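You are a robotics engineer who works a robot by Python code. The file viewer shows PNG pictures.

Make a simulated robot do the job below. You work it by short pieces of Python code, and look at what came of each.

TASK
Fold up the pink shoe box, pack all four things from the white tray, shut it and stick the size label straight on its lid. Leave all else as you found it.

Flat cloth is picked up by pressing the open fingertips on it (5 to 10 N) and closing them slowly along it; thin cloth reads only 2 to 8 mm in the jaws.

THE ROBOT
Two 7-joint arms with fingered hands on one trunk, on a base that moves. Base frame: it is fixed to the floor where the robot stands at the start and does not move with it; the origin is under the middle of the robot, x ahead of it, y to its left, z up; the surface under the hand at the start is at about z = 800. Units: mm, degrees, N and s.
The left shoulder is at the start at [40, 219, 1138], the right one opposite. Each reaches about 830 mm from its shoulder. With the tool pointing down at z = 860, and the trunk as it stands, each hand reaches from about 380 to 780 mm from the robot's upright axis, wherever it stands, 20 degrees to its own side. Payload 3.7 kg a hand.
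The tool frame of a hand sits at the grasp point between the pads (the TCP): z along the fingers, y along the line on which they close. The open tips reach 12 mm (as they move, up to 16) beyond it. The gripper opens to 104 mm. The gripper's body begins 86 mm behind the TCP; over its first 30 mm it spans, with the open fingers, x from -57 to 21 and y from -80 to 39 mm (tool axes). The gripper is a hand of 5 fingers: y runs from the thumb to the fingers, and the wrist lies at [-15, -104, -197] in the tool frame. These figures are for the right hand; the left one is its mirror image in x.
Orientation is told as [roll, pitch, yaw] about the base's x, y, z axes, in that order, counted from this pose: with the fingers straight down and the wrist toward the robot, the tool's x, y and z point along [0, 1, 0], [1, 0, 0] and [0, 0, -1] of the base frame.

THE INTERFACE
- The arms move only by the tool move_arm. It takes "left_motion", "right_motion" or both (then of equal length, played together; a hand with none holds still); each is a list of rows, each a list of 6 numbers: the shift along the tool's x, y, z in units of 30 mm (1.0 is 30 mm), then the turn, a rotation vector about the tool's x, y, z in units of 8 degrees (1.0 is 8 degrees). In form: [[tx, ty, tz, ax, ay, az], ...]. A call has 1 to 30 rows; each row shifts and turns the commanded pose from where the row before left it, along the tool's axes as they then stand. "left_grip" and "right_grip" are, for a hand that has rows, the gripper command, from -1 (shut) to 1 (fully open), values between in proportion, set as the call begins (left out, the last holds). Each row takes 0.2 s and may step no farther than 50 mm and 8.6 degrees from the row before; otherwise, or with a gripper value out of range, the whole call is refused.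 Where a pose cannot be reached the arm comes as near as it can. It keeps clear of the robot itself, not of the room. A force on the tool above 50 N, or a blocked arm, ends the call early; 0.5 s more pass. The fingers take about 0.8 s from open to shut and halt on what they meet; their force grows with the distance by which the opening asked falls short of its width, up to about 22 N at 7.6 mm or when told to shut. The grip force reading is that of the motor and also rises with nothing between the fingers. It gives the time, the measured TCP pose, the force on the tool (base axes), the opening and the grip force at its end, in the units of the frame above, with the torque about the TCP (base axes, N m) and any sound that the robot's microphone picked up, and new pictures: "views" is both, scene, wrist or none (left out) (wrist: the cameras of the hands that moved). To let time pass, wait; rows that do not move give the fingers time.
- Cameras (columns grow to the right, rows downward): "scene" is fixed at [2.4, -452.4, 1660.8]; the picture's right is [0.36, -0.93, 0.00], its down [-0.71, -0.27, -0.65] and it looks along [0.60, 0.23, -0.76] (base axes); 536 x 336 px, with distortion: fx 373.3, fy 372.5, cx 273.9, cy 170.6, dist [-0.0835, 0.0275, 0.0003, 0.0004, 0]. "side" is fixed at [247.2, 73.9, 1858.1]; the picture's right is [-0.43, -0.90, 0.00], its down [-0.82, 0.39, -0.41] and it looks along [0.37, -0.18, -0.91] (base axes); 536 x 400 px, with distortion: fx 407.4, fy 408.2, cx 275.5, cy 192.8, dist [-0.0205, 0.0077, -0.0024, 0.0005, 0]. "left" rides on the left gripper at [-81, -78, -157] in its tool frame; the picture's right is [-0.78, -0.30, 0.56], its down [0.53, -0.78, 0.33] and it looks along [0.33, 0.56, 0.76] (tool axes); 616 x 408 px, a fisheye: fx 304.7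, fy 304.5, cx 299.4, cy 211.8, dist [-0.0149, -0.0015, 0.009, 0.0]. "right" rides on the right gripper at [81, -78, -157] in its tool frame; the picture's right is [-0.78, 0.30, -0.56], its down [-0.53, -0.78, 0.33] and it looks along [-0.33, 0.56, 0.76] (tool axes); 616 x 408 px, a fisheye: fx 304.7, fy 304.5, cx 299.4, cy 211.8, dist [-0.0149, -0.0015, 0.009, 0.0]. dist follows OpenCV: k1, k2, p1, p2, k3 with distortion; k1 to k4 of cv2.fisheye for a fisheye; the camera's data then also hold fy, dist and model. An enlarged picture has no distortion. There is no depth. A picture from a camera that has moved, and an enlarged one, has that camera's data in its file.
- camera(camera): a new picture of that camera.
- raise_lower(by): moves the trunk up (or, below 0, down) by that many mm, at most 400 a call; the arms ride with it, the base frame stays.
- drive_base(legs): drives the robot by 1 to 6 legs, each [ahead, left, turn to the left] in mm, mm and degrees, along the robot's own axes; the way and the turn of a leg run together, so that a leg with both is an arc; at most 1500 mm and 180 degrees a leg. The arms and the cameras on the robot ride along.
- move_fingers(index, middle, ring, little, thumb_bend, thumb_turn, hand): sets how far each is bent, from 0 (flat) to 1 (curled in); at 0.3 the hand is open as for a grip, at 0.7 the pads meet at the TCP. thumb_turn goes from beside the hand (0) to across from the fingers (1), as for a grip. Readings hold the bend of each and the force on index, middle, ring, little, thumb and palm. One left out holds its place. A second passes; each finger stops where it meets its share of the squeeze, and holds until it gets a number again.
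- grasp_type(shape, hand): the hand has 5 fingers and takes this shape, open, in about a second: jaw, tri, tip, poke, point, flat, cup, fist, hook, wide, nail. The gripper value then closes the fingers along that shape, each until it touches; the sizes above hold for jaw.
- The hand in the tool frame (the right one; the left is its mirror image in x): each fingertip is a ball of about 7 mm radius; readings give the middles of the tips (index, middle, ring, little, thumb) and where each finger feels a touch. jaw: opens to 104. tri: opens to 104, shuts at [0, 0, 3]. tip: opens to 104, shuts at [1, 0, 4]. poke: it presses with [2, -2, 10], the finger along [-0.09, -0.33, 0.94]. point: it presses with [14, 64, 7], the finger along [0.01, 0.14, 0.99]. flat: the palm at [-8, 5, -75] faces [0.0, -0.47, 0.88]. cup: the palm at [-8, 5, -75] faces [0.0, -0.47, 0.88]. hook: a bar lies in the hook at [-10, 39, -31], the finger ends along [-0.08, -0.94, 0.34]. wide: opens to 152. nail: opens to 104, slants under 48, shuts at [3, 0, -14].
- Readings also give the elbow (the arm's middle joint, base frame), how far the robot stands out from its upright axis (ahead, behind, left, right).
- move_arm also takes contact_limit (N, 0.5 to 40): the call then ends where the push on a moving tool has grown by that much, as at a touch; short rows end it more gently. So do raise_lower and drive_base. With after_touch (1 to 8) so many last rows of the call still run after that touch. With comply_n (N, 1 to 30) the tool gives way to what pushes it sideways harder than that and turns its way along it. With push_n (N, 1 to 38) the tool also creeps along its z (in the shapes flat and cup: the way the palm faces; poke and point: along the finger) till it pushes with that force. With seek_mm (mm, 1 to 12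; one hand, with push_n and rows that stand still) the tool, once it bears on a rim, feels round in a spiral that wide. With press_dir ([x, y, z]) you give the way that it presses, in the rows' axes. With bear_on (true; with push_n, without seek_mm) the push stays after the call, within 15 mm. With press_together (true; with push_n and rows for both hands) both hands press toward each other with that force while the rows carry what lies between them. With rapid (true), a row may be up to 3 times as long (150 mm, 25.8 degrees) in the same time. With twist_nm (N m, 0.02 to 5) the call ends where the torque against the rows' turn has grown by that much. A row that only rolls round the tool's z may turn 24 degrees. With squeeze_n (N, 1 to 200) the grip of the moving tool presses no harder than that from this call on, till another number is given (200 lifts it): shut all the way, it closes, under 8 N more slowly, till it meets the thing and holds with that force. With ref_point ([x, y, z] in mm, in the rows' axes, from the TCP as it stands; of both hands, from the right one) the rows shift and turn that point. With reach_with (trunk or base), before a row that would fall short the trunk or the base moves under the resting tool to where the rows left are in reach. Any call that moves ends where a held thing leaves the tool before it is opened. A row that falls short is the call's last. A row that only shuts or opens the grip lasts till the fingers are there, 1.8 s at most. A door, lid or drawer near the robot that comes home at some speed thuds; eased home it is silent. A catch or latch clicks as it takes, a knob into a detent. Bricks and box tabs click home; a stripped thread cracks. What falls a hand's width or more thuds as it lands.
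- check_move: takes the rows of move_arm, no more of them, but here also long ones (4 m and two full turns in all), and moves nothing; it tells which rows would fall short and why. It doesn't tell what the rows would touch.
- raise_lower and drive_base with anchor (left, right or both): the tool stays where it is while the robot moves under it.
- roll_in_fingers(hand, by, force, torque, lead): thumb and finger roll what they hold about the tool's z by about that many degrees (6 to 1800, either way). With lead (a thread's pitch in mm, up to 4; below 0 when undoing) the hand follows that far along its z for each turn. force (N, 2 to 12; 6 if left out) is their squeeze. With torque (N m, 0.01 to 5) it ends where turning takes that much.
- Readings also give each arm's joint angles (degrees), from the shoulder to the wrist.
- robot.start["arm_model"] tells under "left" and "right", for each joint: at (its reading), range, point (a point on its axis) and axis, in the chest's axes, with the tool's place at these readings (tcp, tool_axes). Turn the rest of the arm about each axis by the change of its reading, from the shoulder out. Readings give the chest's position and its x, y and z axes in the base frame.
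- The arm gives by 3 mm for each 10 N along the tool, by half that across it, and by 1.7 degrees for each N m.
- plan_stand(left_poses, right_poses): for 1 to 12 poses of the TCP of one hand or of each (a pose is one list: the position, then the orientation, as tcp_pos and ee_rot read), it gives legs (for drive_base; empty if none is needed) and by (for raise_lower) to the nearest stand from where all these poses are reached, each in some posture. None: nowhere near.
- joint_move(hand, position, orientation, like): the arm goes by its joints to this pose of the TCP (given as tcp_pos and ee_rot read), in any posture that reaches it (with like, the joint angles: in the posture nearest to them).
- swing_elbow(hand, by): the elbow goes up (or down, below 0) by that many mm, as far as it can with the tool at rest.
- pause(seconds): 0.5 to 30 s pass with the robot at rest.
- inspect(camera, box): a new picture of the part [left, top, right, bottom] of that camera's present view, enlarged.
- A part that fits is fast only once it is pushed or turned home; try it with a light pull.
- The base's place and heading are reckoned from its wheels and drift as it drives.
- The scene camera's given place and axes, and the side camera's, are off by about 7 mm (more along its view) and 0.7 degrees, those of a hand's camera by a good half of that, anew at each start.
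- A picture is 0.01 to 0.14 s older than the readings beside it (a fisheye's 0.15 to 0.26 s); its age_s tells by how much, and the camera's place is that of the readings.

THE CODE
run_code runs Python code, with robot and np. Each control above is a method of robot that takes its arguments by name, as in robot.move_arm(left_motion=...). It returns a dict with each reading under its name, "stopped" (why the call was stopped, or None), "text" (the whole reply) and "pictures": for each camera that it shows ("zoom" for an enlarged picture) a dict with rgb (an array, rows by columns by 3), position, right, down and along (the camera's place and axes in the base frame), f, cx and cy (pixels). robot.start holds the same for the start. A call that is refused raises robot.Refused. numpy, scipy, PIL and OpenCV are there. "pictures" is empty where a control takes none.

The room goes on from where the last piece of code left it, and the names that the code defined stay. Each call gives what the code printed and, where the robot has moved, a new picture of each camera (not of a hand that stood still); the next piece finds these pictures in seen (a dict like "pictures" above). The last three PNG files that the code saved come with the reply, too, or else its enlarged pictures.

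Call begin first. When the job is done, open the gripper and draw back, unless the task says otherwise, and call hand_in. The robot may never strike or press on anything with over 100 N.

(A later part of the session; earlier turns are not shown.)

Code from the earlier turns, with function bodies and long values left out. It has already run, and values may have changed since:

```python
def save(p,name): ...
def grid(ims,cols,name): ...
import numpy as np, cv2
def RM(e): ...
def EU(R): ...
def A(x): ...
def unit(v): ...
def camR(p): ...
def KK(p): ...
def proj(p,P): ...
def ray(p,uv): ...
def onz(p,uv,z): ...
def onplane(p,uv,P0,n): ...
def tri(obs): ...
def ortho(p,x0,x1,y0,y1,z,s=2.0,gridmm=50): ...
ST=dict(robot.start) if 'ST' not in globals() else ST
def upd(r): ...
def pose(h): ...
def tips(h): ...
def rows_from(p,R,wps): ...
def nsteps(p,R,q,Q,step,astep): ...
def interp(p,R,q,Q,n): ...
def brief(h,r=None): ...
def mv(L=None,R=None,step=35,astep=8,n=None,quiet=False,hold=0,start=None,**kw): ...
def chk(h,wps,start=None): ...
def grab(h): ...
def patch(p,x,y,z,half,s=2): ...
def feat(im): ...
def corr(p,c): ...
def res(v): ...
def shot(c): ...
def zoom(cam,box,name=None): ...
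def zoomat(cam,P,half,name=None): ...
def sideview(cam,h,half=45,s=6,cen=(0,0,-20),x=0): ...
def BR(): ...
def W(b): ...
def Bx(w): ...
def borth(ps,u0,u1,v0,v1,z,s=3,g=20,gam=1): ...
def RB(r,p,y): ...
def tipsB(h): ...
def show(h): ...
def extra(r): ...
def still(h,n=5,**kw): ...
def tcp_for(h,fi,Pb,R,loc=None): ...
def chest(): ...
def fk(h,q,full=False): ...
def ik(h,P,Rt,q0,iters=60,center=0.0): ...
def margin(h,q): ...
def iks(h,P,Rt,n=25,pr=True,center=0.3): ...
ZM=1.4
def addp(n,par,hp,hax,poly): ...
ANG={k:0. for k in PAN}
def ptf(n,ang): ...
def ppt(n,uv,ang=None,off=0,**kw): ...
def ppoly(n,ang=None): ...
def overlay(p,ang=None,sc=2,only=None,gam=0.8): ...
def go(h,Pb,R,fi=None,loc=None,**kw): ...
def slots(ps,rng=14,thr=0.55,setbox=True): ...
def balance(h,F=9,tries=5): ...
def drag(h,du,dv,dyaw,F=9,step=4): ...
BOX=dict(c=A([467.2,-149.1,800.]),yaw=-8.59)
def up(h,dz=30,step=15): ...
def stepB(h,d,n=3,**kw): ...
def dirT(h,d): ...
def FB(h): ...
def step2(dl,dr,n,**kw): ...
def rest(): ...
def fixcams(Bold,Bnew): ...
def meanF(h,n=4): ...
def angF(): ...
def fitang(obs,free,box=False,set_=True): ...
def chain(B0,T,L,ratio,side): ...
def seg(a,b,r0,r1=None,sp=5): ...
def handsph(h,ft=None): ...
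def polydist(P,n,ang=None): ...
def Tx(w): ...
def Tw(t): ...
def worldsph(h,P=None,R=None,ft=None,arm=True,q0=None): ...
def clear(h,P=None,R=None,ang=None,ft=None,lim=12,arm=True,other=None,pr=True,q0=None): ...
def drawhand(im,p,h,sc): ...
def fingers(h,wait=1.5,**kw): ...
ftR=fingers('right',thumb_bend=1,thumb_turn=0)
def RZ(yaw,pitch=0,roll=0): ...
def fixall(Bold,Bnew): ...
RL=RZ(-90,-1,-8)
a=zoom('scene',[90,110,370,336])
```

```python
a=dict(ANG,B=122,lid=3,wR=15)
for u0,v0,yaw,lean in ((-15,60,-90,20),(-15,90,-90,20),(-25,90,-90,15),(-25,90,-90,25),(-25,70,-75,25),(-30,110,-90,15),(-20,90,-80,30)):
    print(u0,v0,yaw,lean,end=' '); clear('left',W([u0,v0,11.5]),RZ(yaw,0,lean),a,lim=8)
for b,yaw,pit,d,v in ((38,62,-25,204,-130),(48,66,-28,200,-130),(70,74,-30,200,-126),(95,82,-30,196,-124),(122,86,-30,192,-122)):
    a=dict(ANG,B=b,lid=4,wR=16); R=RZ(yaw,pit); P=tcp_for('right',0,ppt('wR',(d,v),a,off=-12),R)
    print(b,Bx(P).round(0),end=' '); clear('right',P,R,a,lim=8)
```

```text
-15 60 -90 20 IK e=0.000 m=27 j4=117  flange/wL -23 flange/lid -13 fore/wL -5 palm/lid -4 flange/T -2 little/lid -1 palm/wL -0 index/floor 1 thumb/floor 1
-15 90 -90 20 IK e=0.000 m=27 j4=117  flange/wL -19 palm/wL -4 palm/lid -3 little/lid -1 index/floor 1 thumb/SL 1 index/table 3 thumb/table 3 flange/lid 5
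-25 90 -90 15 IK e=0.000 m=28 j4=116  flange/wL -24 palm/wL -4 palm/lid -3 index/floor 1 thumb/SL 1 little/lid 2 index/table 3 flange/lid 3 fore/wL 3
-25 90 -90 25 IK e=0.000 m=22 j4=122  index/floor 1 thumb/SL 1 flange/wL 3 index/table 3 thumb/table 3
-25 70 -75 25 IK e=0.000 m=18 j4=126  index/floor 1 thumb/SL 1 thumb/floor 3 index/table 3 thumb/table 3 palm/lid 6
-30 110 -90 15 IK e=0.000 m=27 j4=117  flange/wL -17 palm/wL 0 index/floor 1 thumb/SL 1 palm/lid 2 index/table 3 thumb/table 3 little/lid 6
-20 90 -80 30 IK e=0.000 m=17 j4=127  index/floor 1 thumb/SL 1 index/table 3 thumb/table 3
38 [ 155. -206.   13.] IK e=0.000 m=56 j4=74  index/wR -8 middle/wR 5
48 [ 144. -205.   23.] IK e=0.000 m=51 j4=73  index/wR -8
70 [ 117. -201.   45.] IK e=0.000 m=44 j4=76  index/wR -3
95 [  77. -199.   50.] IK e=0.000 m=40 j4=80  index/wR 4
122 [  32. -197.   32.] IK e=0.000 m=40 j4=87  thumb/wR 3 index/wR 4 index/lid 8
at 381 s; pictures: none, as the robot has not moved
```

```python
def balance(h,F=9,tries=5):
    pd=dirT(h,[0,0,-1])
    for k in range(tries):
        still(h,4,push_n=F,bear_on=True,press_dir=pd); ff=A(ST[h+'_finger forces']); a,b=ff[:4].sum(),ff[4]; print('  fingers %.1f thumb %.1f'%(a,b),end=';')
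        if min(a,b)>0.3*F: break
        if a+b<0.4*F: continue
        d=(b-a)/(a+b+1e-6)*(1.0 if min(a,b)<0.5 else 0.5)
        r=upd(robot.move_arm(**{h+'_motion':[[0,0,0,d/8/2,0,0]]*2+[[0]*6]*2},push_n=F,bear_on=True,press_dir=pd)); extra(r)
    print()
RL=RZ(-86,-0.5,27)
go('left',[-20,68,15],RL,step=8,astep=3); go('left',[-20,68,13],RL)
balance('left',14); show('left'); rest(); slots([shot('right'),shot('side')])
SL_,_=worldsph('left')
Rp=RZ(62,-22)
Pin=ppt('wR',(204,-132),off=-24); print(Pin)
for Pb in (Pin+[-15,-100,40],Pin+[-10,-85,0],Pin):
    clear('right',tcp_for('right',0,Pb,Rp),Rp,lim=15)
    S,_=worldsph('right',tcp_for('right',0,Pb,Rp),Rp); s=np.vstack(list(S.values())); T=Tx(s[:,:3]); m=(T[:,1]-s[:,3]<-300); print('   lowest over tray',(T[m,2]-s[m,3]).min(),'max u',(T[:,0]+s[:,3]).max())
```

```text
fingers 6.7 thumb 8.3;
left tcpB [-20.   66.6   9.5] rotB [ 27.4  -0.4 -86.3] FB [-2.8  0.1 14.8] ff [6.6 0.1 0.  0.  8.3 0. ] 
   tipsB [[-14.4, 7.8, 8.7], [-33.5, 68.0, 55.2], [-23.6, 74.6, 70.3], [-16.3, 75.8, 81.0], [-21.4, 127.1, 8.8]]
slots n 6 shift [0.92, 0.64, 0.02] res [0.2 0.3 0.1 0.7 0.3 0.4 1.4 0.9 1.1 0.1 0.1 0.6]
{'c': array([ 364.2, -108.1,  800. ]), 'yaw': np.float64(-12.418434827419796)}
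[ 189.9 -135.9   62.4]
IK e=0.000 m=44 j4=67  
   lowest over tray 89.41496297520973 max u 113.73691705093866
IK e=0.000 m=46 j4=63  
   lowest over tray 51.71498165280324 max u 119.29627231383546
IK e=0.000 m=55 j4=69  index/wR -8 thumb/eBR 4 middle/wR 9
   lowest over tray 70.85121272966342 max u 132.47886458676112
at 386 s; pictures: scene, left, side
```

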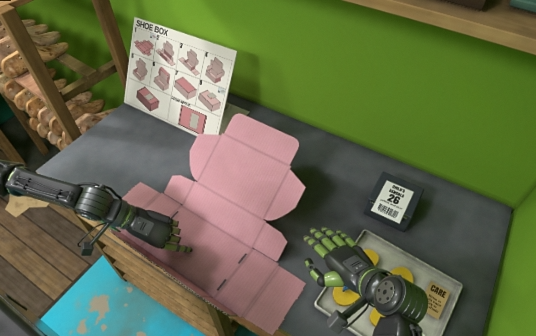

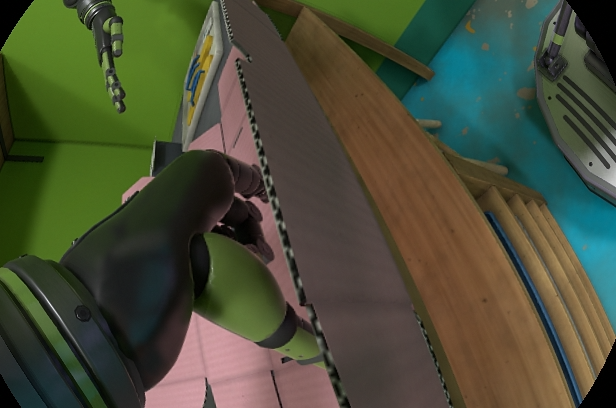

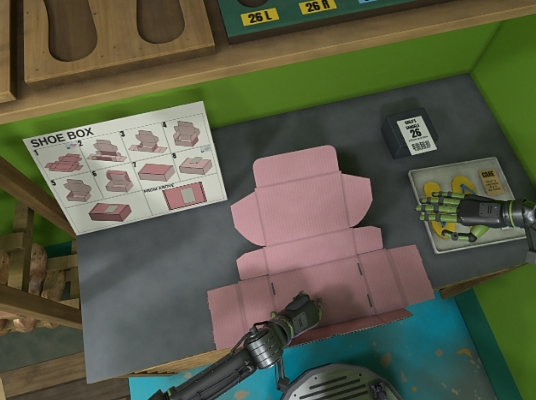

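```python
Rp=RZ(66,-24); Pin=ppt('wR',(204,-128),off=-33)
go('right',Pin+[-15,-100,50],Rp,0); go('right',Pin+[-10,-85,0],Rp,0,step=15); go('right',Pin,Rp,0,step=10,contact_limit=3)
def bpose(b,yaw,pit=-30,d=198,v=-122,off=-12):
    a=dict(ANG,B=b,lid=4,wR=16); R=RZ(yaw,pit); return tcp_for('right',0,ppt('wR',(d,v),a,off=off),R),R
def mon(): print(tipsB('right')[0],FB('right'),ST['right_finger forces'][:2],'| L',FB('left'),ST['left_finger forces'][0],ST['left_finger forces'][4])
for b,yaw in ((42,68),(54,72),(66,77),(78,82),(90,87),(100,90)):
    r=mv(R=bpose(b,yaw),step=6,quiet=True,hold=2); mon()
    if r.get('stopped') or np.linalg.norm(FB('right'))>7: break
rest(); slots([shot('right')]); ANG.update(B=100,lid=4,wR=16)
grid([overlay(shot('right'),sc=1.5),overlay(zoom('scene',[80,70,400,336]),sc=1.6)],2,'a.png')
```

```text
[ 171.6 -125.3   83.8] [-0.2  0.3 -1.4] [0.9, 0.1] | L [-0.7 -0.2 14. ] 6.8 6.6
[ 155.3 -127.5   83.3] [ 0.  -0.5 -1.6] [1.3, 0.0] | L [-1.1 -0.6 14.2] 7.5 5.9
[ 138.5 -126.3  108.8] [ 1.3 -0.1 -0.5] [1.1, 0.0] | L [-1.  -0.2 13. ] 7.2 6.0
[  97.9 -120.4  129.2] [ 1.5 -0.8 -0.7] [1.9, 0.1] | L [-0.3  0.5 13.3] 7.3 5.8
[  85.7 -128.2  109.4] [ 2.5 -1.7  1.3] [2.0, 0.1] | L [-2.8 -1.4 13.8] 7.5 7.7
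[  76.2 -122.3  124.5] [ 1.4 -0.3 -0.6] [1.3, 0.0] | L [-2.1  0.7 14.7] 7.5 7.7
slots n 2 shift [-0.75, 1.75, -0.0] res [0.5 0.5 0.  0. ]
{'c': array([ 363.8, -106.2,  800. ]), 'yaw': np.float64(-12.418435233883773)}
at 405 s; pictures: scene, right, left, side, a.png
```

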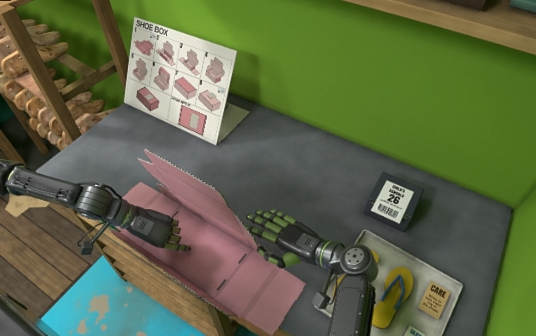

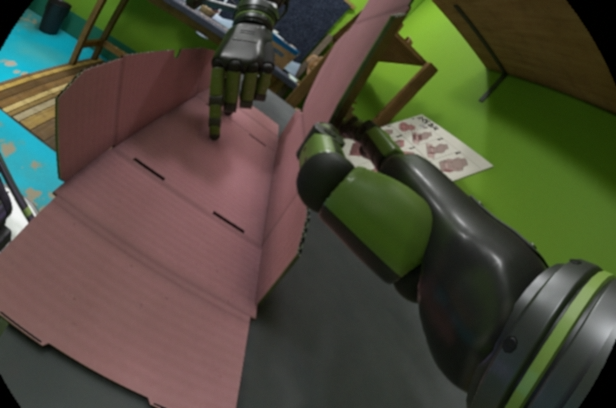

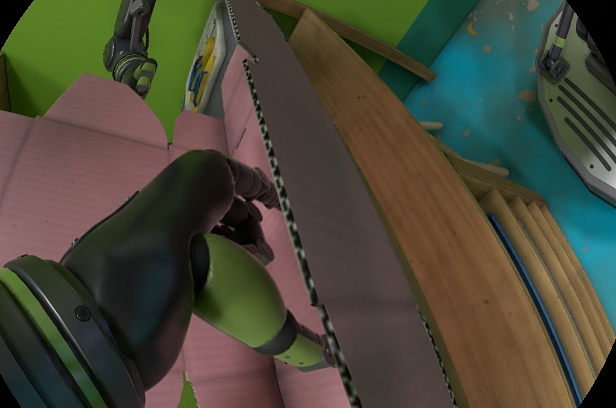

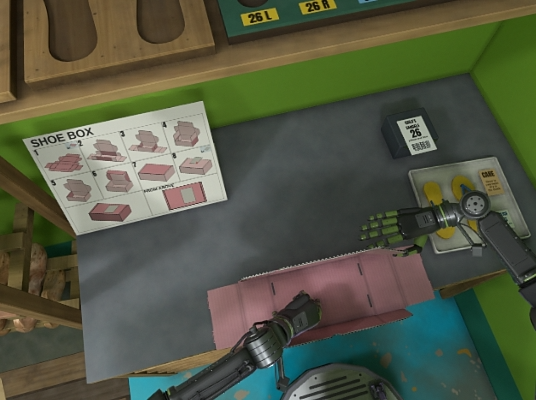

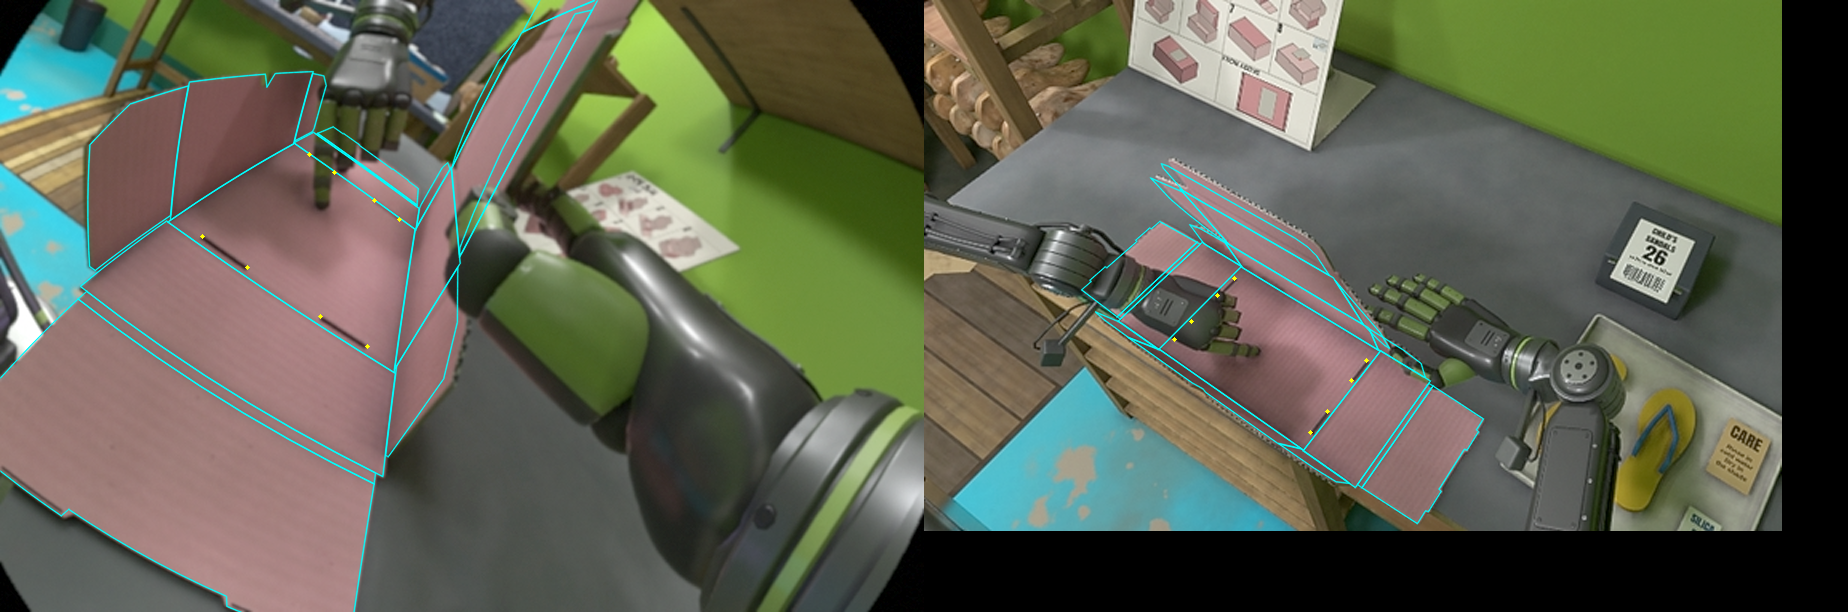

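```python
IDX=A(ftR[0]); print(IDX,ST['right_fingertips'][0])
def bpose(b,yaw,pit=-30,d=198,v=-122,off=-12):
    a=dict(ANG,B=b,lid=4,wR=16); R=RZ(yaw,pit); return tcp_for('right',0,ppt('wR',(d,v),a,off=off),R,IDX),R
for b,yaw in ((108,91),(116,92),(123,93)):
    r=mv(R=bpose(b,yaw),step=6,quiet=True,hold=2); mon()
rest(); ANG.update(B=118); a=overlay(shot('right'),sc=1.5)
mv(R=[bpose(105,92),bpose(90,90),bpose(75,88)],step=8,quiet=True,hold=2); mon()
rest(); slots([shot('right')]); ANG.update(B=90,lid=0,wR=10)
grid([a,overlay(shot('right'),sc=1.5)],2,'a.png')
```

```text
[ 11.3  97.9 -27.3] [15.1, 98.1, -28.0]
[  46.7 -122.7  118.9] [ 2.1 -0.9  0.2] [1.5, 0.1] | L [-2.4 -1.8 14.4] 7.2 7.6
[  25.8 -127.1  111.2] [ 1.  -0.4  1.7] [1.5, 0.1] | L [-1.  -0.6 14.6] 7.1 7.3
[  21.4 -124.1  109.2] [ 0.7 -0.   0.6] [1.5, 0.0] | L [-0.6 -0.4 14.3] 7.1 7.4
[ 116.4 -125.4  113.8] [-0.6 -0.   0.3] [0.0, 0.0] | L [-0.3 -1.2 14.5] 7.2 7.4
slots n 3 shift [-0.92, -2.81, -0.23] res [0.4 0.1 0.2 0.6 0.3 1.2]
{'c': array([ 362.3, -108.8,  800. ]), 'yaw': np.float64(-12.653071784313248)}
at 417 s; pictures: scene, right, side, a.png
```

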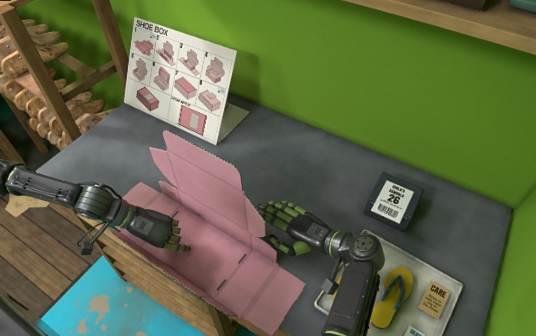

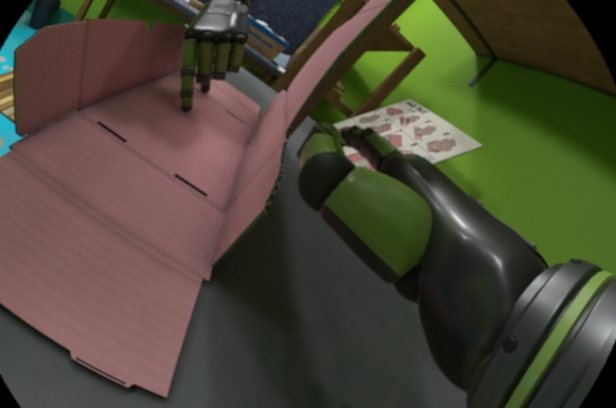

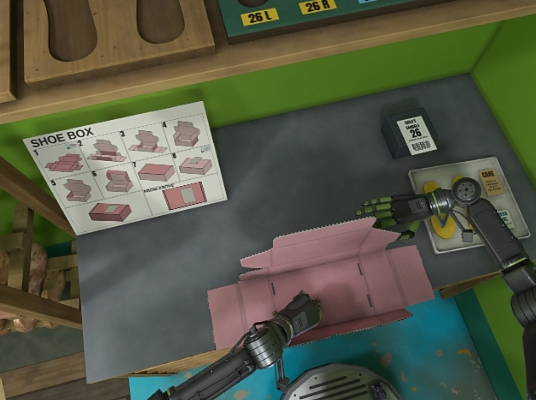

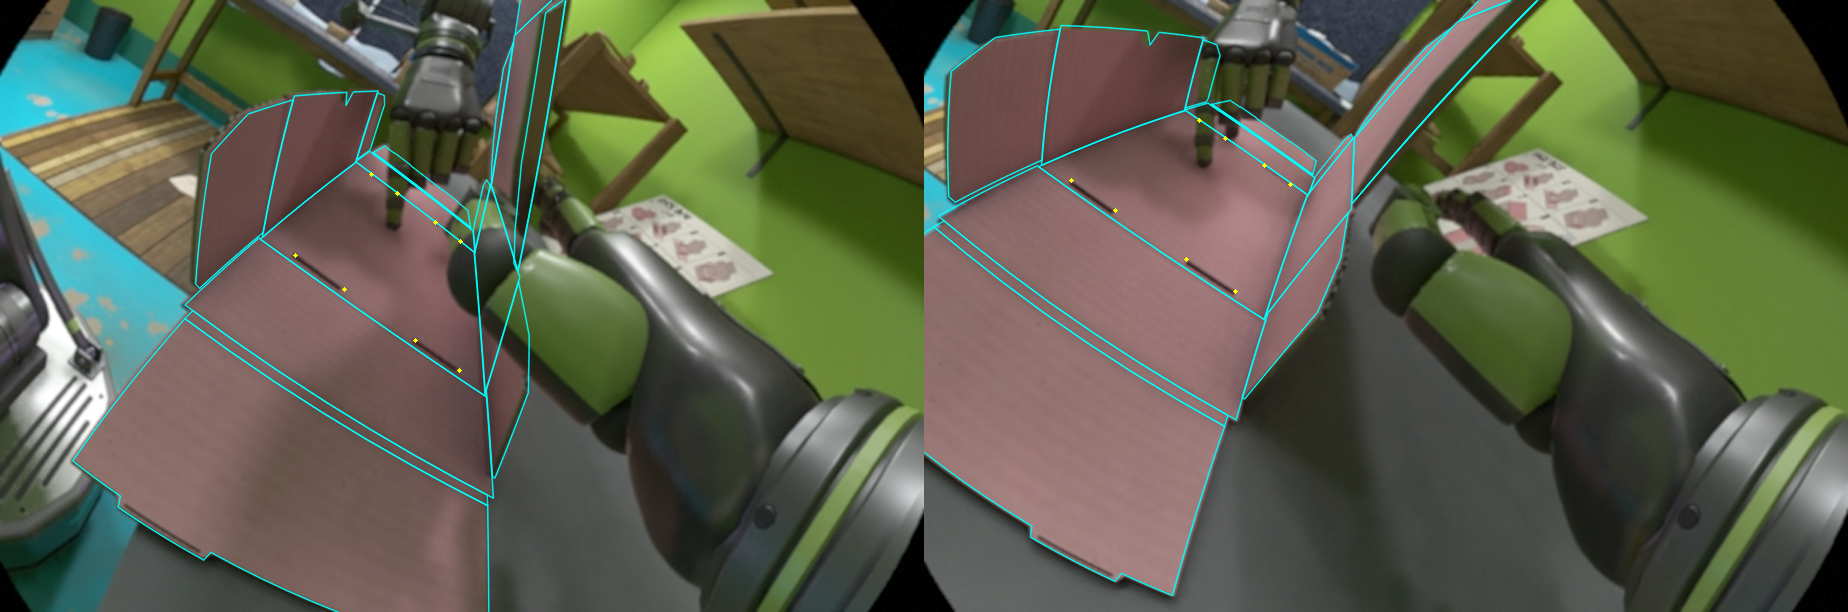

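```python
ANG['B']=89
go('right',[130,-240,130],RZ(85,-25),loc=IDX,step=20)
go('right',[110,-225,110],RZ(85,0),loc=IDX,step=20)
upd(robot.grasp_type(shape='point',hand='right')); upd(robot.pause(seconds=3)); FT_PT=ST['right_fingertips']; print(FT_PT); PT=A(FT_PT[0])
SL_,_=worldsph('left')
def earpose(h,n,e,yaw,pit=0,rad=56,z=52,off=-8.5,loc=None,roll=0):
    su=1 if n[1]=='B' else -1; sv=1 if n[2]=='L' else -1
    a=dict(ANG); a[n]=e; R=RZ(yaw,pit,roll); Pb=ppt(n,(su*(79+z),sv*(120.3+rad)),a,off=off)
    return tcp_for(h,0,Pb,R,loc),R,a
for e,yaw in ((-8,90),(0,90),(30,88),(60,85),(90,80),(120,75)):
    P,R,a=earpose('right','eBR',e,yaw,-8,loc=PT); print(e,end=' '); clear('right',P,R,a,other=SL_,lim=12)
```

```text
[[13.5, 63.0, -0.1], [-9.8, -6.7, -56.8], [-25.0, -9.3, -62.7], [-37.3, -9.4, -65.6], [18.2, 31.0, -26.9]]
-8 IK e=0.000 m=32 j4=69  index/eBR 0
0 IK e=0.000 m=33 j4=71  index/eBR 0
30 IK e=0.000 m=38 j4=83  index/eBR 0
60 IK e=0.000 m=44 j4=93  index/eBR -0
90 IK e=0.000 m=42 j4=102  palm/wR -1 index/eBR -0 ring/wR 6 little/wR 8
120 IK e=0.000 m=38 j4=106  palm/wR -11 little/wR -9 index/eBR -0 ring/wR 8
at 428 s; pictures: scene, right, side
```

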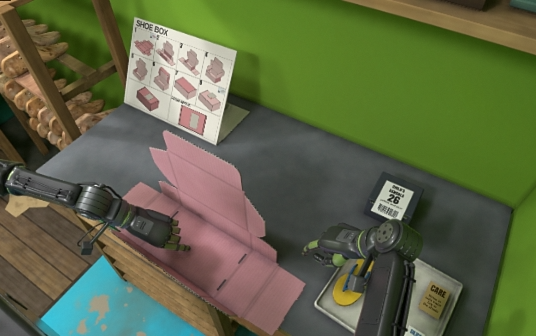

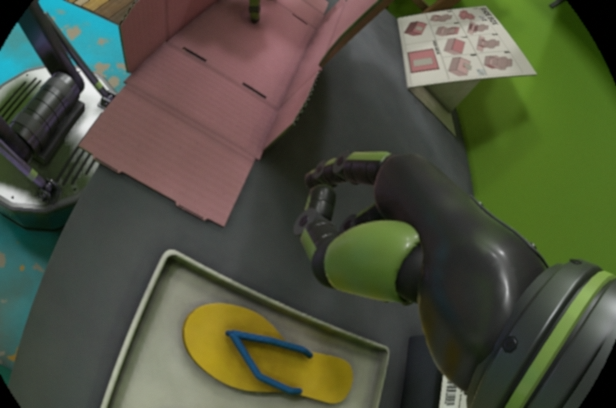

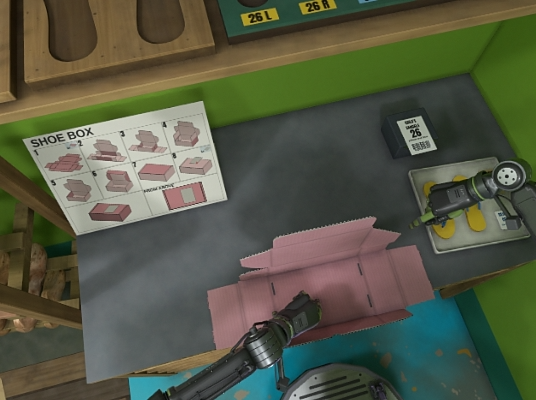

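```python
plan=[(-10,88),(10,85),(30,78),(50,70),(70,62),(90,55),(105,50),(120,48)]
for e,yaw in plan:
    P,R,a=earpose('right','eBR',e,yaw,-8,loc=PT); print(e,end=' '); clear('right',P,R,a,other=SL_,lim=8)
P,R,a=earpose('right','eBR',-10,88,-8,loc=PT)
mv(R=[(P+BR()@A([5,-35,15]),R),(P,R)],step=15,quiet=True)
for e,yaw in plan[1:]:
    P,R,a=earpose('right','eBR',e,yaw,-8,loc=PT); r=mv(R=(P,R),step=6,quiet=True,hold=2); mon()
    if r.get('stopped') or np.linalg.norm(FB('right'))>6: break
rest(); ANG['eBR']=120; i1=overlay(shot('right'),sc=1.5)
mv(R=[earpose('right','eBR',e,yaw,-8,loc=PT)[:2] for e,yaw in ((100,50),(80,52),(60,55))],step=10,quiet=True,hold=2); rest(); ANG['eBR']=90
grid([i1,overlay(shot('right'),sc=1.5)],2,'a.png')
```

```text
-10 IK e=0.000 m=34 j4=70  index/eBR 0
10 IK e=0.000 m=38 j4=80  index/eBR 0
30 IK e=0.000 m=46 j4=92  index/eBR 0
50 IK e=0.000 m=40 j4=104  index/eBR 0
70 IK e=0.000 m=30 j4=114  index/eBR 0
90 IK e=0.000 m=23 j4=121  index/eBR 0
105 IK e=0.000 m=19 j4=125  index/eBR 0
120 IK e=0.000 m=18 j4=126  index/eBR 0
[  78.7 -176.8   53.2] [ 1.  -0.4  0.4] [0.5, 0.0] | L [-0.8 -1.7 14.9] 6.9 7.4
[  61.  -174.1   52.6] [ 0.7  0.1 -0.5] [1.3, 0.0] | L [-1.3 -0.1 13.7] 7.8 6.7
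[  40.5 -165.5   56. ] [ 2.3 -1.3 -0.4] [2.5, 0.1] | L [-0.6 -0.2 14.2] 8.1 6.2
[  30.1 -145.9   55.5] [ 0.5 -1.2  0.2] [0.9, 0.0] | L [ 0.2 -0.7 14.5] 7.7 6.3
[  25.2 -126.6   52.8] [ 0.  -1.  -0.1] [0.9, 0.1] | L [-0.6 -0.2 13.6] 7.5 6.4
[  20.9 -114.2   57.5] [-0.6 -1.1  0.5] [0.6, 0.0] | L [-1.3  1.  14.8] 8.0 6.6
[ 26.  -99.1  54.9] [ 0.  -0.2 -1.1] [0.9, 0.1] | L [-1.1  0.3 15.2] 8.5 6.1
at 447 s; pictures: scene, right, side, a.png
```

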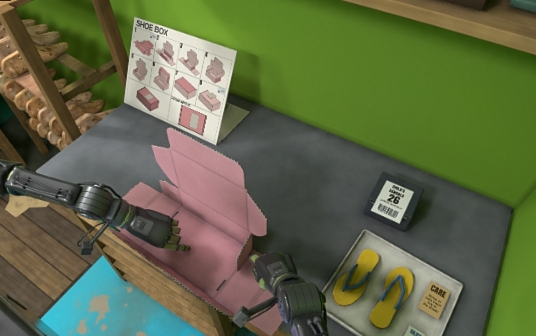

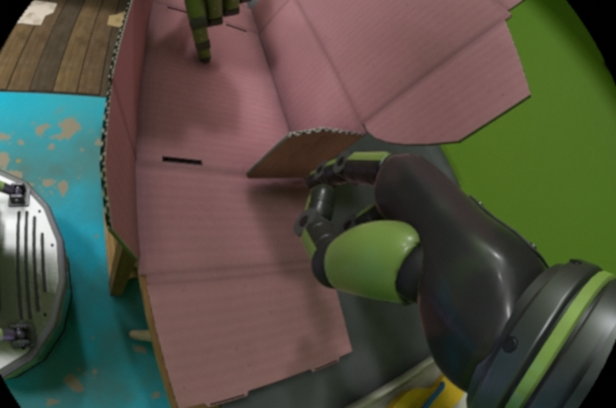

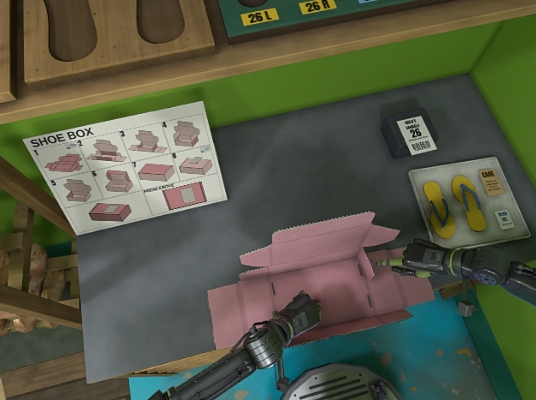

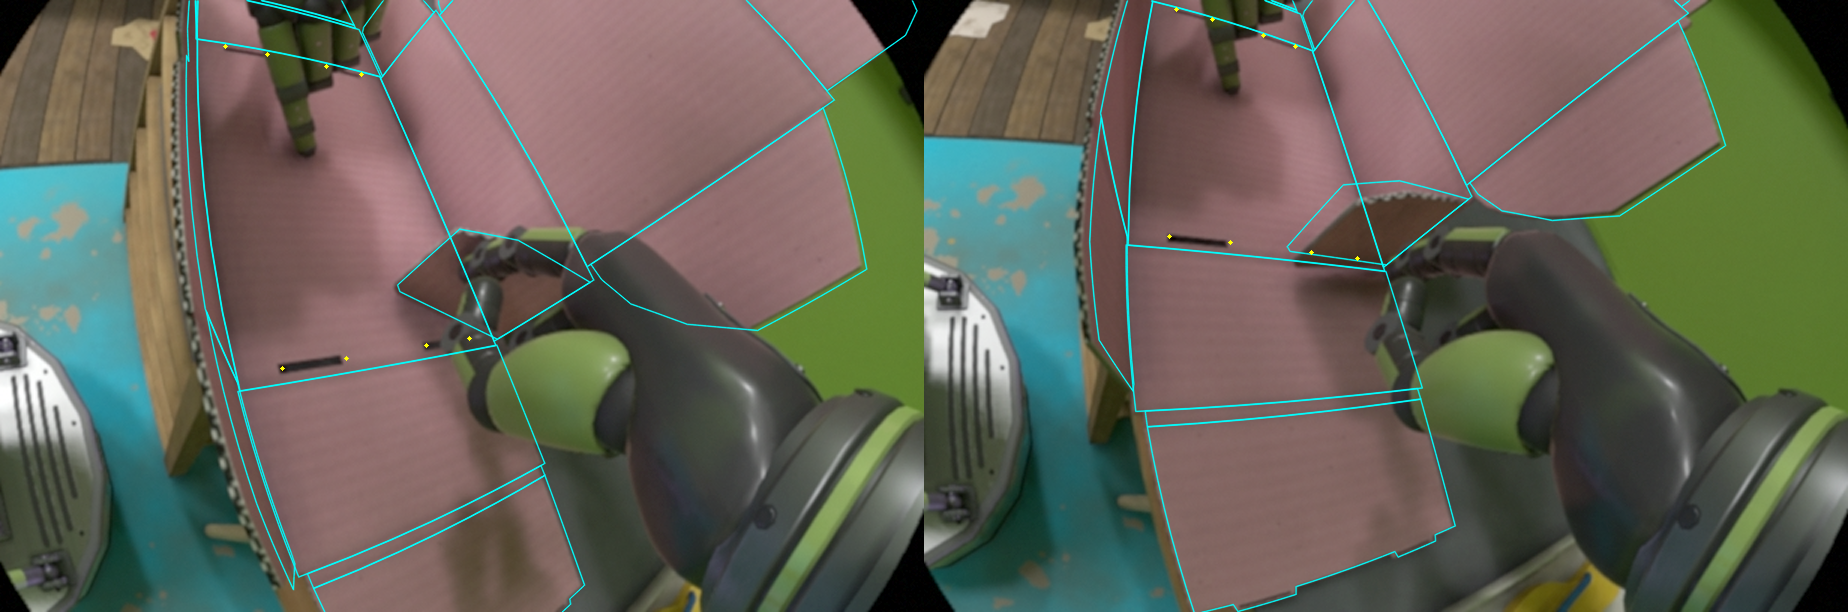

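```python
for e,yaw in ((125,46),(134,45)):
    P,R,a=earpose('right','eBR',e,yaw,-8,loc=PT); print(e,end=' '); clear('right',P,R,a,other=SL_,lim=8)
mv(R=[earpose('right','eBR',e,yaw,-8,loc=PT)[:2] for e,yaw in ((80,52),(100,50),(120,47),(134,45))],step=7,quiet=True,hold=5); mon()
mv(R=[earpose('right','eBR',e,yaw,-8,loc=PT)[:2] for e,yaw in ((110,50),(85,52),(60,55))],step=10,quiet=True,hold=2); rest(); ANG['eBR']=90
p=shot('right'); save(overlay(p,sc=2),'a.png')
```

```text
125 IK e=0.000 m=18 j4=126  index/eBR -0
134 IK e=0.000 m=18 j4=126  index/eBR -0
[ 34.1 -86.2  56.1] [-0.4 -1.4 -0.1] [0.9, 0.0] | L [-0.8  1.  15. ] 8.9 5.7
at 456 s; pictures: scene, side, a.png
```

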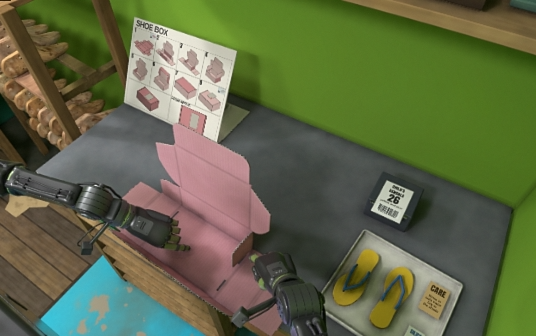

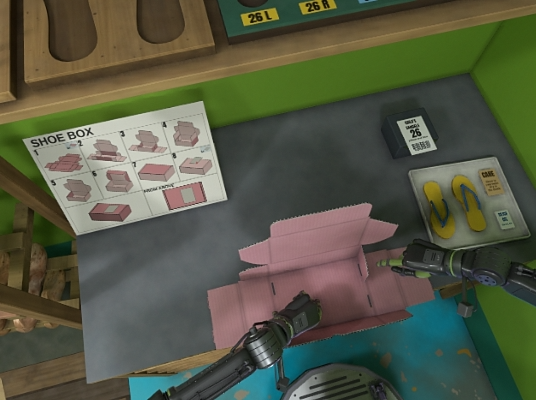

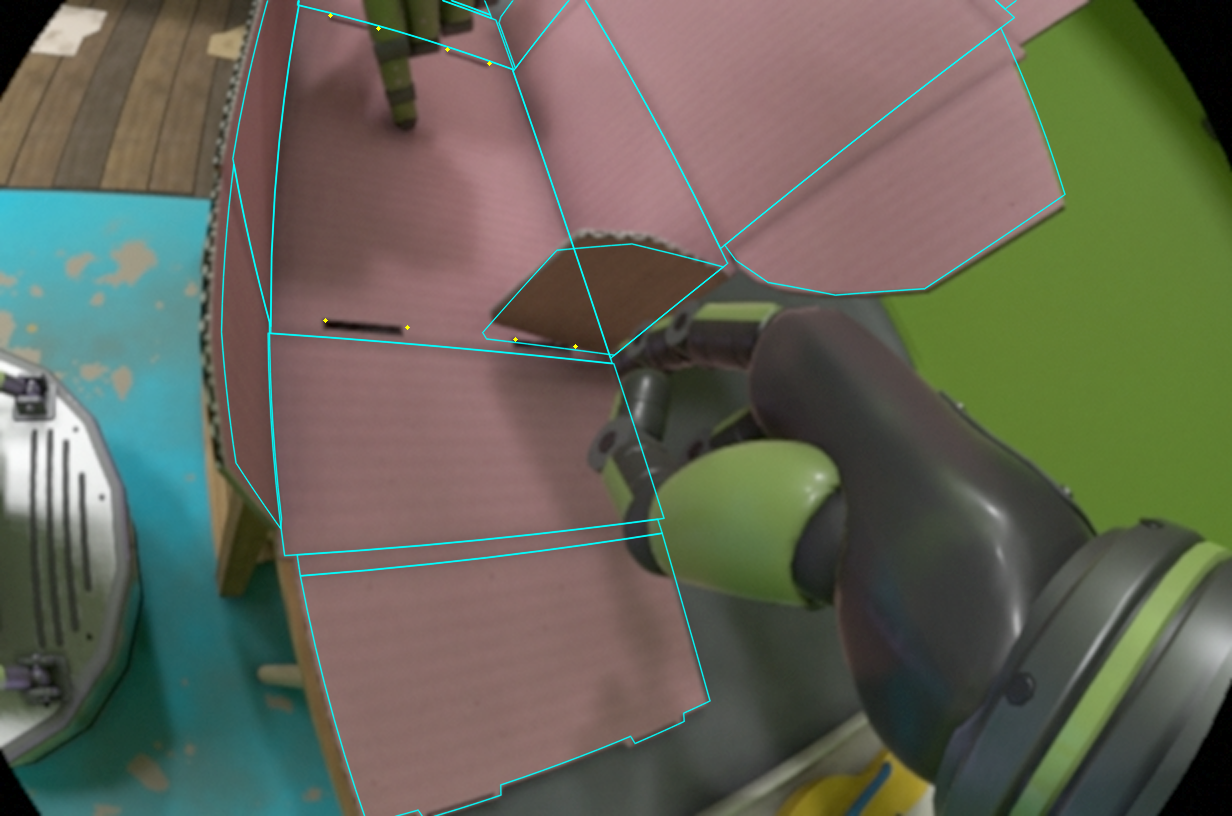

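```python
ANG.update(eBR=96,B=86,F=66)
go('right',[0,-260,130],RZ(60,-8),loc=PT,step=25)
go('left',[-20,68,20],RL,step=4); go('left',[-10,60,110],RZ(-80,0,10),step=20); rest()
slots([shot('left'),shot('right')]); Bb=dict(BOX)
r=upd(robot.drive_base(legs=[[-70,0,0]])); extra(r); print(r['robot x, y, heading'])
go('left',[-10,60,110],RZ(-80,0,10),step=20); go('right',[0,-260,130],RZ(60,-8),loc=PT,step=25); rest()
slots([shot('left'),shot('right')]); fixall(Bb,BOX)
grid([overlay(shot('left'),sc=1.5),overlay(shot('right'),sc=1.5)],2,'a.png')
```

```text
slots n 6 shift [0.14, 1.17, -0.1] res [0.2 0.6 0.2 1.2 4.3 0.9 0.5 0.  0.8 0.  0.2 2.2]
{'c': array([ 362.7, -107.7,  800. ]), 'yaw': np.float64(-12.755782758668548)}
[-128.7, -37.0, -10.1]
slots n 6 shift [-0.78, -0.5, -0.15] res [1.2 1.8 0.3 0.7 6.8 1.7 0.6 0.1 0.1 0.9 0.6 0.9]
{'c': array([ 361.8, -108. ,  800. ]), 'yaw': np.float64(-12.906703032101046)}
at 469 s; pictures: scene, right, left, side, a.png
```

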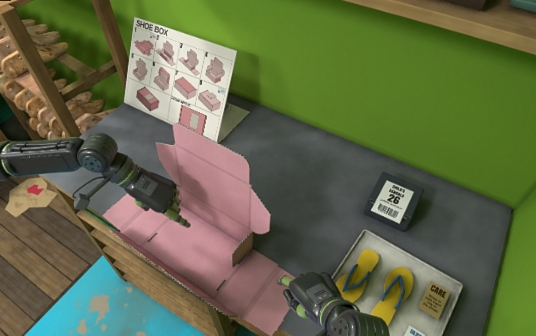

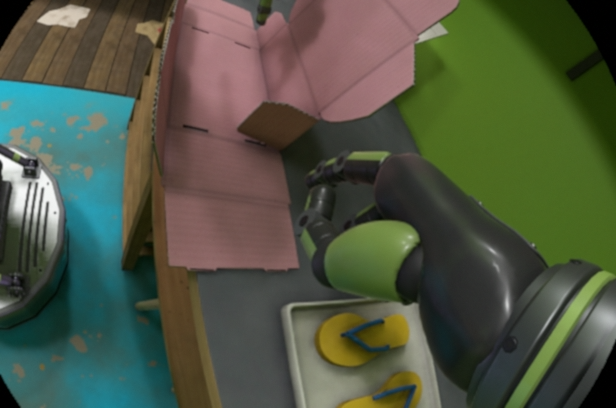

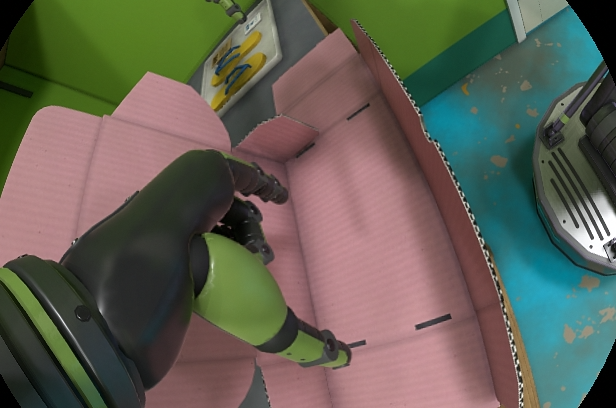

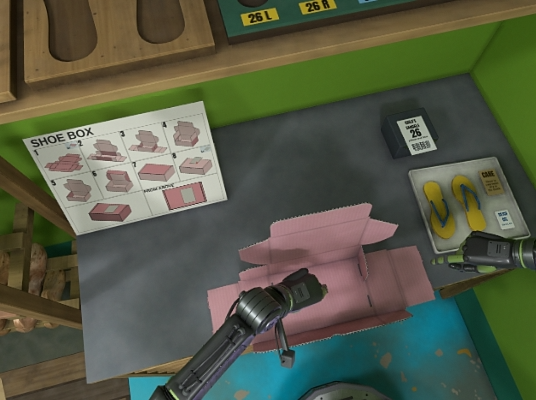

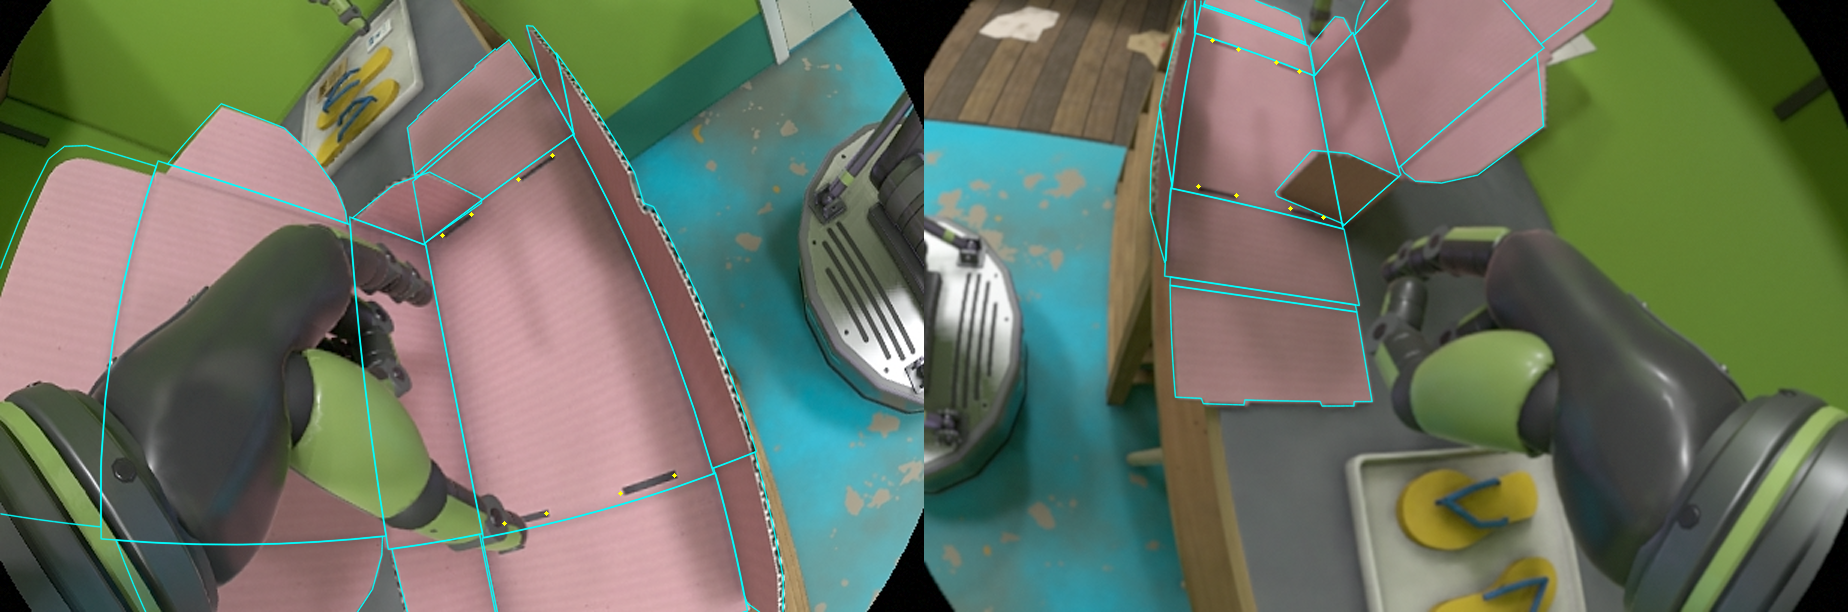

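```python
ANG.update(B=85,F=65,lid=-2)
RL=RZ(-88,-0.5,0)
clear('left',W([14,45,11.5]),RL,dict(ANG,F=128))
go('left',[10,45,60],RL,step=15); go('left',[14,45,18],RL,step=10); go('left',[14,45,14],RL); balance('left',14); show('left')
SL_,_=worldsph('left')
def fpose(f,yaw=65,pit=-8,roll=-12,d=-141,v=-62):
    a=dict(ANG,F=f); R=RZ(yaw,pit,roll); return tcp_for('right',0,ppt('F',(d,v),a,off=-8.5),R,PT),R,a
for f,roll in ((55,-25),(70,-22),(90,-12),(110,-8),(128,-5)):
    P,R,a=fpose(f,roll=roll); print(f,end=' '); clear('right',P,R,a,other=SL_,lim=8)
```

```text
IK e=0.000 m=44 j4=75  index/floor 0 thumb/floor 0 index/table 3 thumb/table 3
  fingers 4.0 thumb 10.0;  fingers 8.0 thumb 6.2;
left tcpB [13.4 43.7 12.1] rotB [  0.1  -0.5 -87.8] FB [-1.2  0.6 14. ] ff [8.  0.  0.  0.  6.2 0. ] 
   tipsB [[15.8, -11.6, 10.3], [22.4, 46.4, 58.8], [38.2, 52.9, 67.5], [49.7, 54.1, 73.6], [10.9, 102.6, 11.0]]
55 IK e=0.000 m=2 j4=142  index/F -3
70 IK e=0.000 m=4 j4=140  index/F 1
90 IK e=0.000 m=12 j4=132  index/F 2
110 IK e=0.000 m=19 j4=125  index/F 1
128 IK e=0.000 m=25 j4=119  index/F 1
at 478 s; pictures: scene, left, side
```

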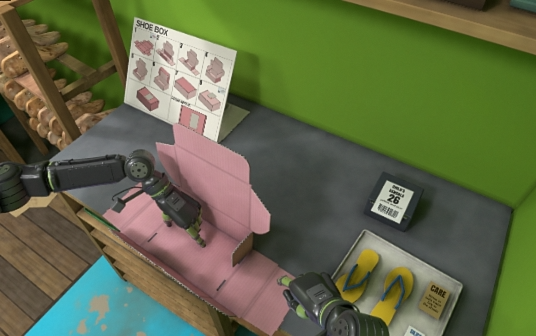

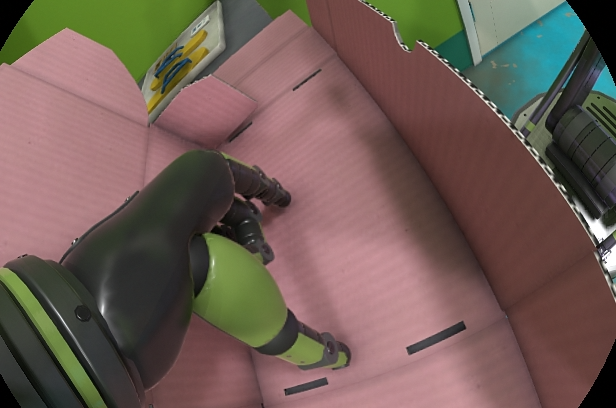

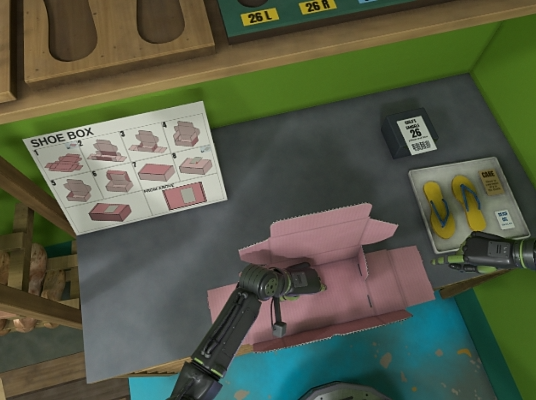

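```python
plan=[(56,88,-14),(75,80,-12),(90,70,-10),(105,60,-8),(118,55,-5),(128,50,-5)]
for f,yaw,roll in plan:
    P,R,a=fpose(f,yaw,-10,roll); print(f,end=' '); clear('right',P,R,a,other=SL_,lim=8)
P,R,a=fpose(56,88,-10,-14)
mv(R=[(P+BR()@A([-5,-90,70]),R),(P+BR()@A([-8,-10,55]),R)],step=25,quiet=True); mv(R=(P,R),step=10,quiet=True,contact_limit=4); show('right')
def angF(fi=0):
    t=tipsB('right')[fi]; d=np.array([t[0]+79,t[2]-ZM]); r=np.linalg.norm(d); return np.degrees(np.arctan2(d[1],-d[0])+np.arcsin(8.5/r))
for f,yaw,roll in plan[1:]:
    r=mv(R=fpose(f,yaw,-10,roll)[:2],step=5,quiet=True,hold=2); print('%.0f'%angF(),end=' '); mon()
    if r.get('stopped') or np.linalg.norm(FB('right'))>8: break
rest(); slots([shot('left')]); ANG['F']=angF(); print(ANG['F'])
save(overlay(shot('left'),sc=2),'a.png')
```

```text
56 IK e=0.000 m=21 j4=123  index/F -5 thumb/F -1 thumb/eFR -0
75 IK e=0.000 m=19 j4=125  index/F -0 middle/F 4 middle/eFR 6
90 IK e=0.000 m=16 j4=128  index/F 2 middle/F 5
105 IK e=0.000 m=14 j4=130  index/F 1
118 IK e=0.000 m=16 j4=128  index/F 1
128 IK e=0.000 m=16 j4=128  index/F 1
right tcpB [-107.6 -124.6   39.1] rotB [-14.1  -9.6  90.3] FB [-0.5 -0.  -0.4] ff [0.  0.5 0.  0.  0.1 0. ] 
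   tipsB [[-121.7, -62.9, 46.0], [-111.8, -140.8, 94.7], [-98.5, -144.9, 103.5], [-87.3, -145.9, 109.2], [-131.9, -97.8, 65.6]]
75 [-104.1  -62.3   60.9] [-0.8 -1.3 -0.1] [0.7, 0.0] | L [-0.5 -0.6 13.6] 8.2 5.6
90 [-87.6 -59.6  64.8] [-2.2  0.7  0.1] [1.9, 0.1] | L [ 0.1 -1.1 13.7] 7.7 5.8
103 [-73.3 -62.1  63.1] [-3.1  1.2  0.4] [3.3, 0.0] | L [ 1.1 -0.3 13.1] 7.7 5.7
116 [-59.5 -64.   60.6] [-3.6  0.7 -0.2] [3.5, 0.0] | L [ 1.1 -1.6 14.4] 7.8 6.0
129 [-47.3 -64.8  54.2] [-4.6 -0.9  0.8] [4.5, 0.1] | L [ 1.1 -0.4 13.9] 7.4 5.9
slots n 2 shift [-0.75, 1.0, 0.57] res [0.3 0.3 1.7 1.7]
{'c': array([ 361.3, -106.8,  800. ]), 'yaw': np.float64(-12.3317934629723)}
129.9938874880315
at 492 s; pictures: scene, right, left, side, a.png
```

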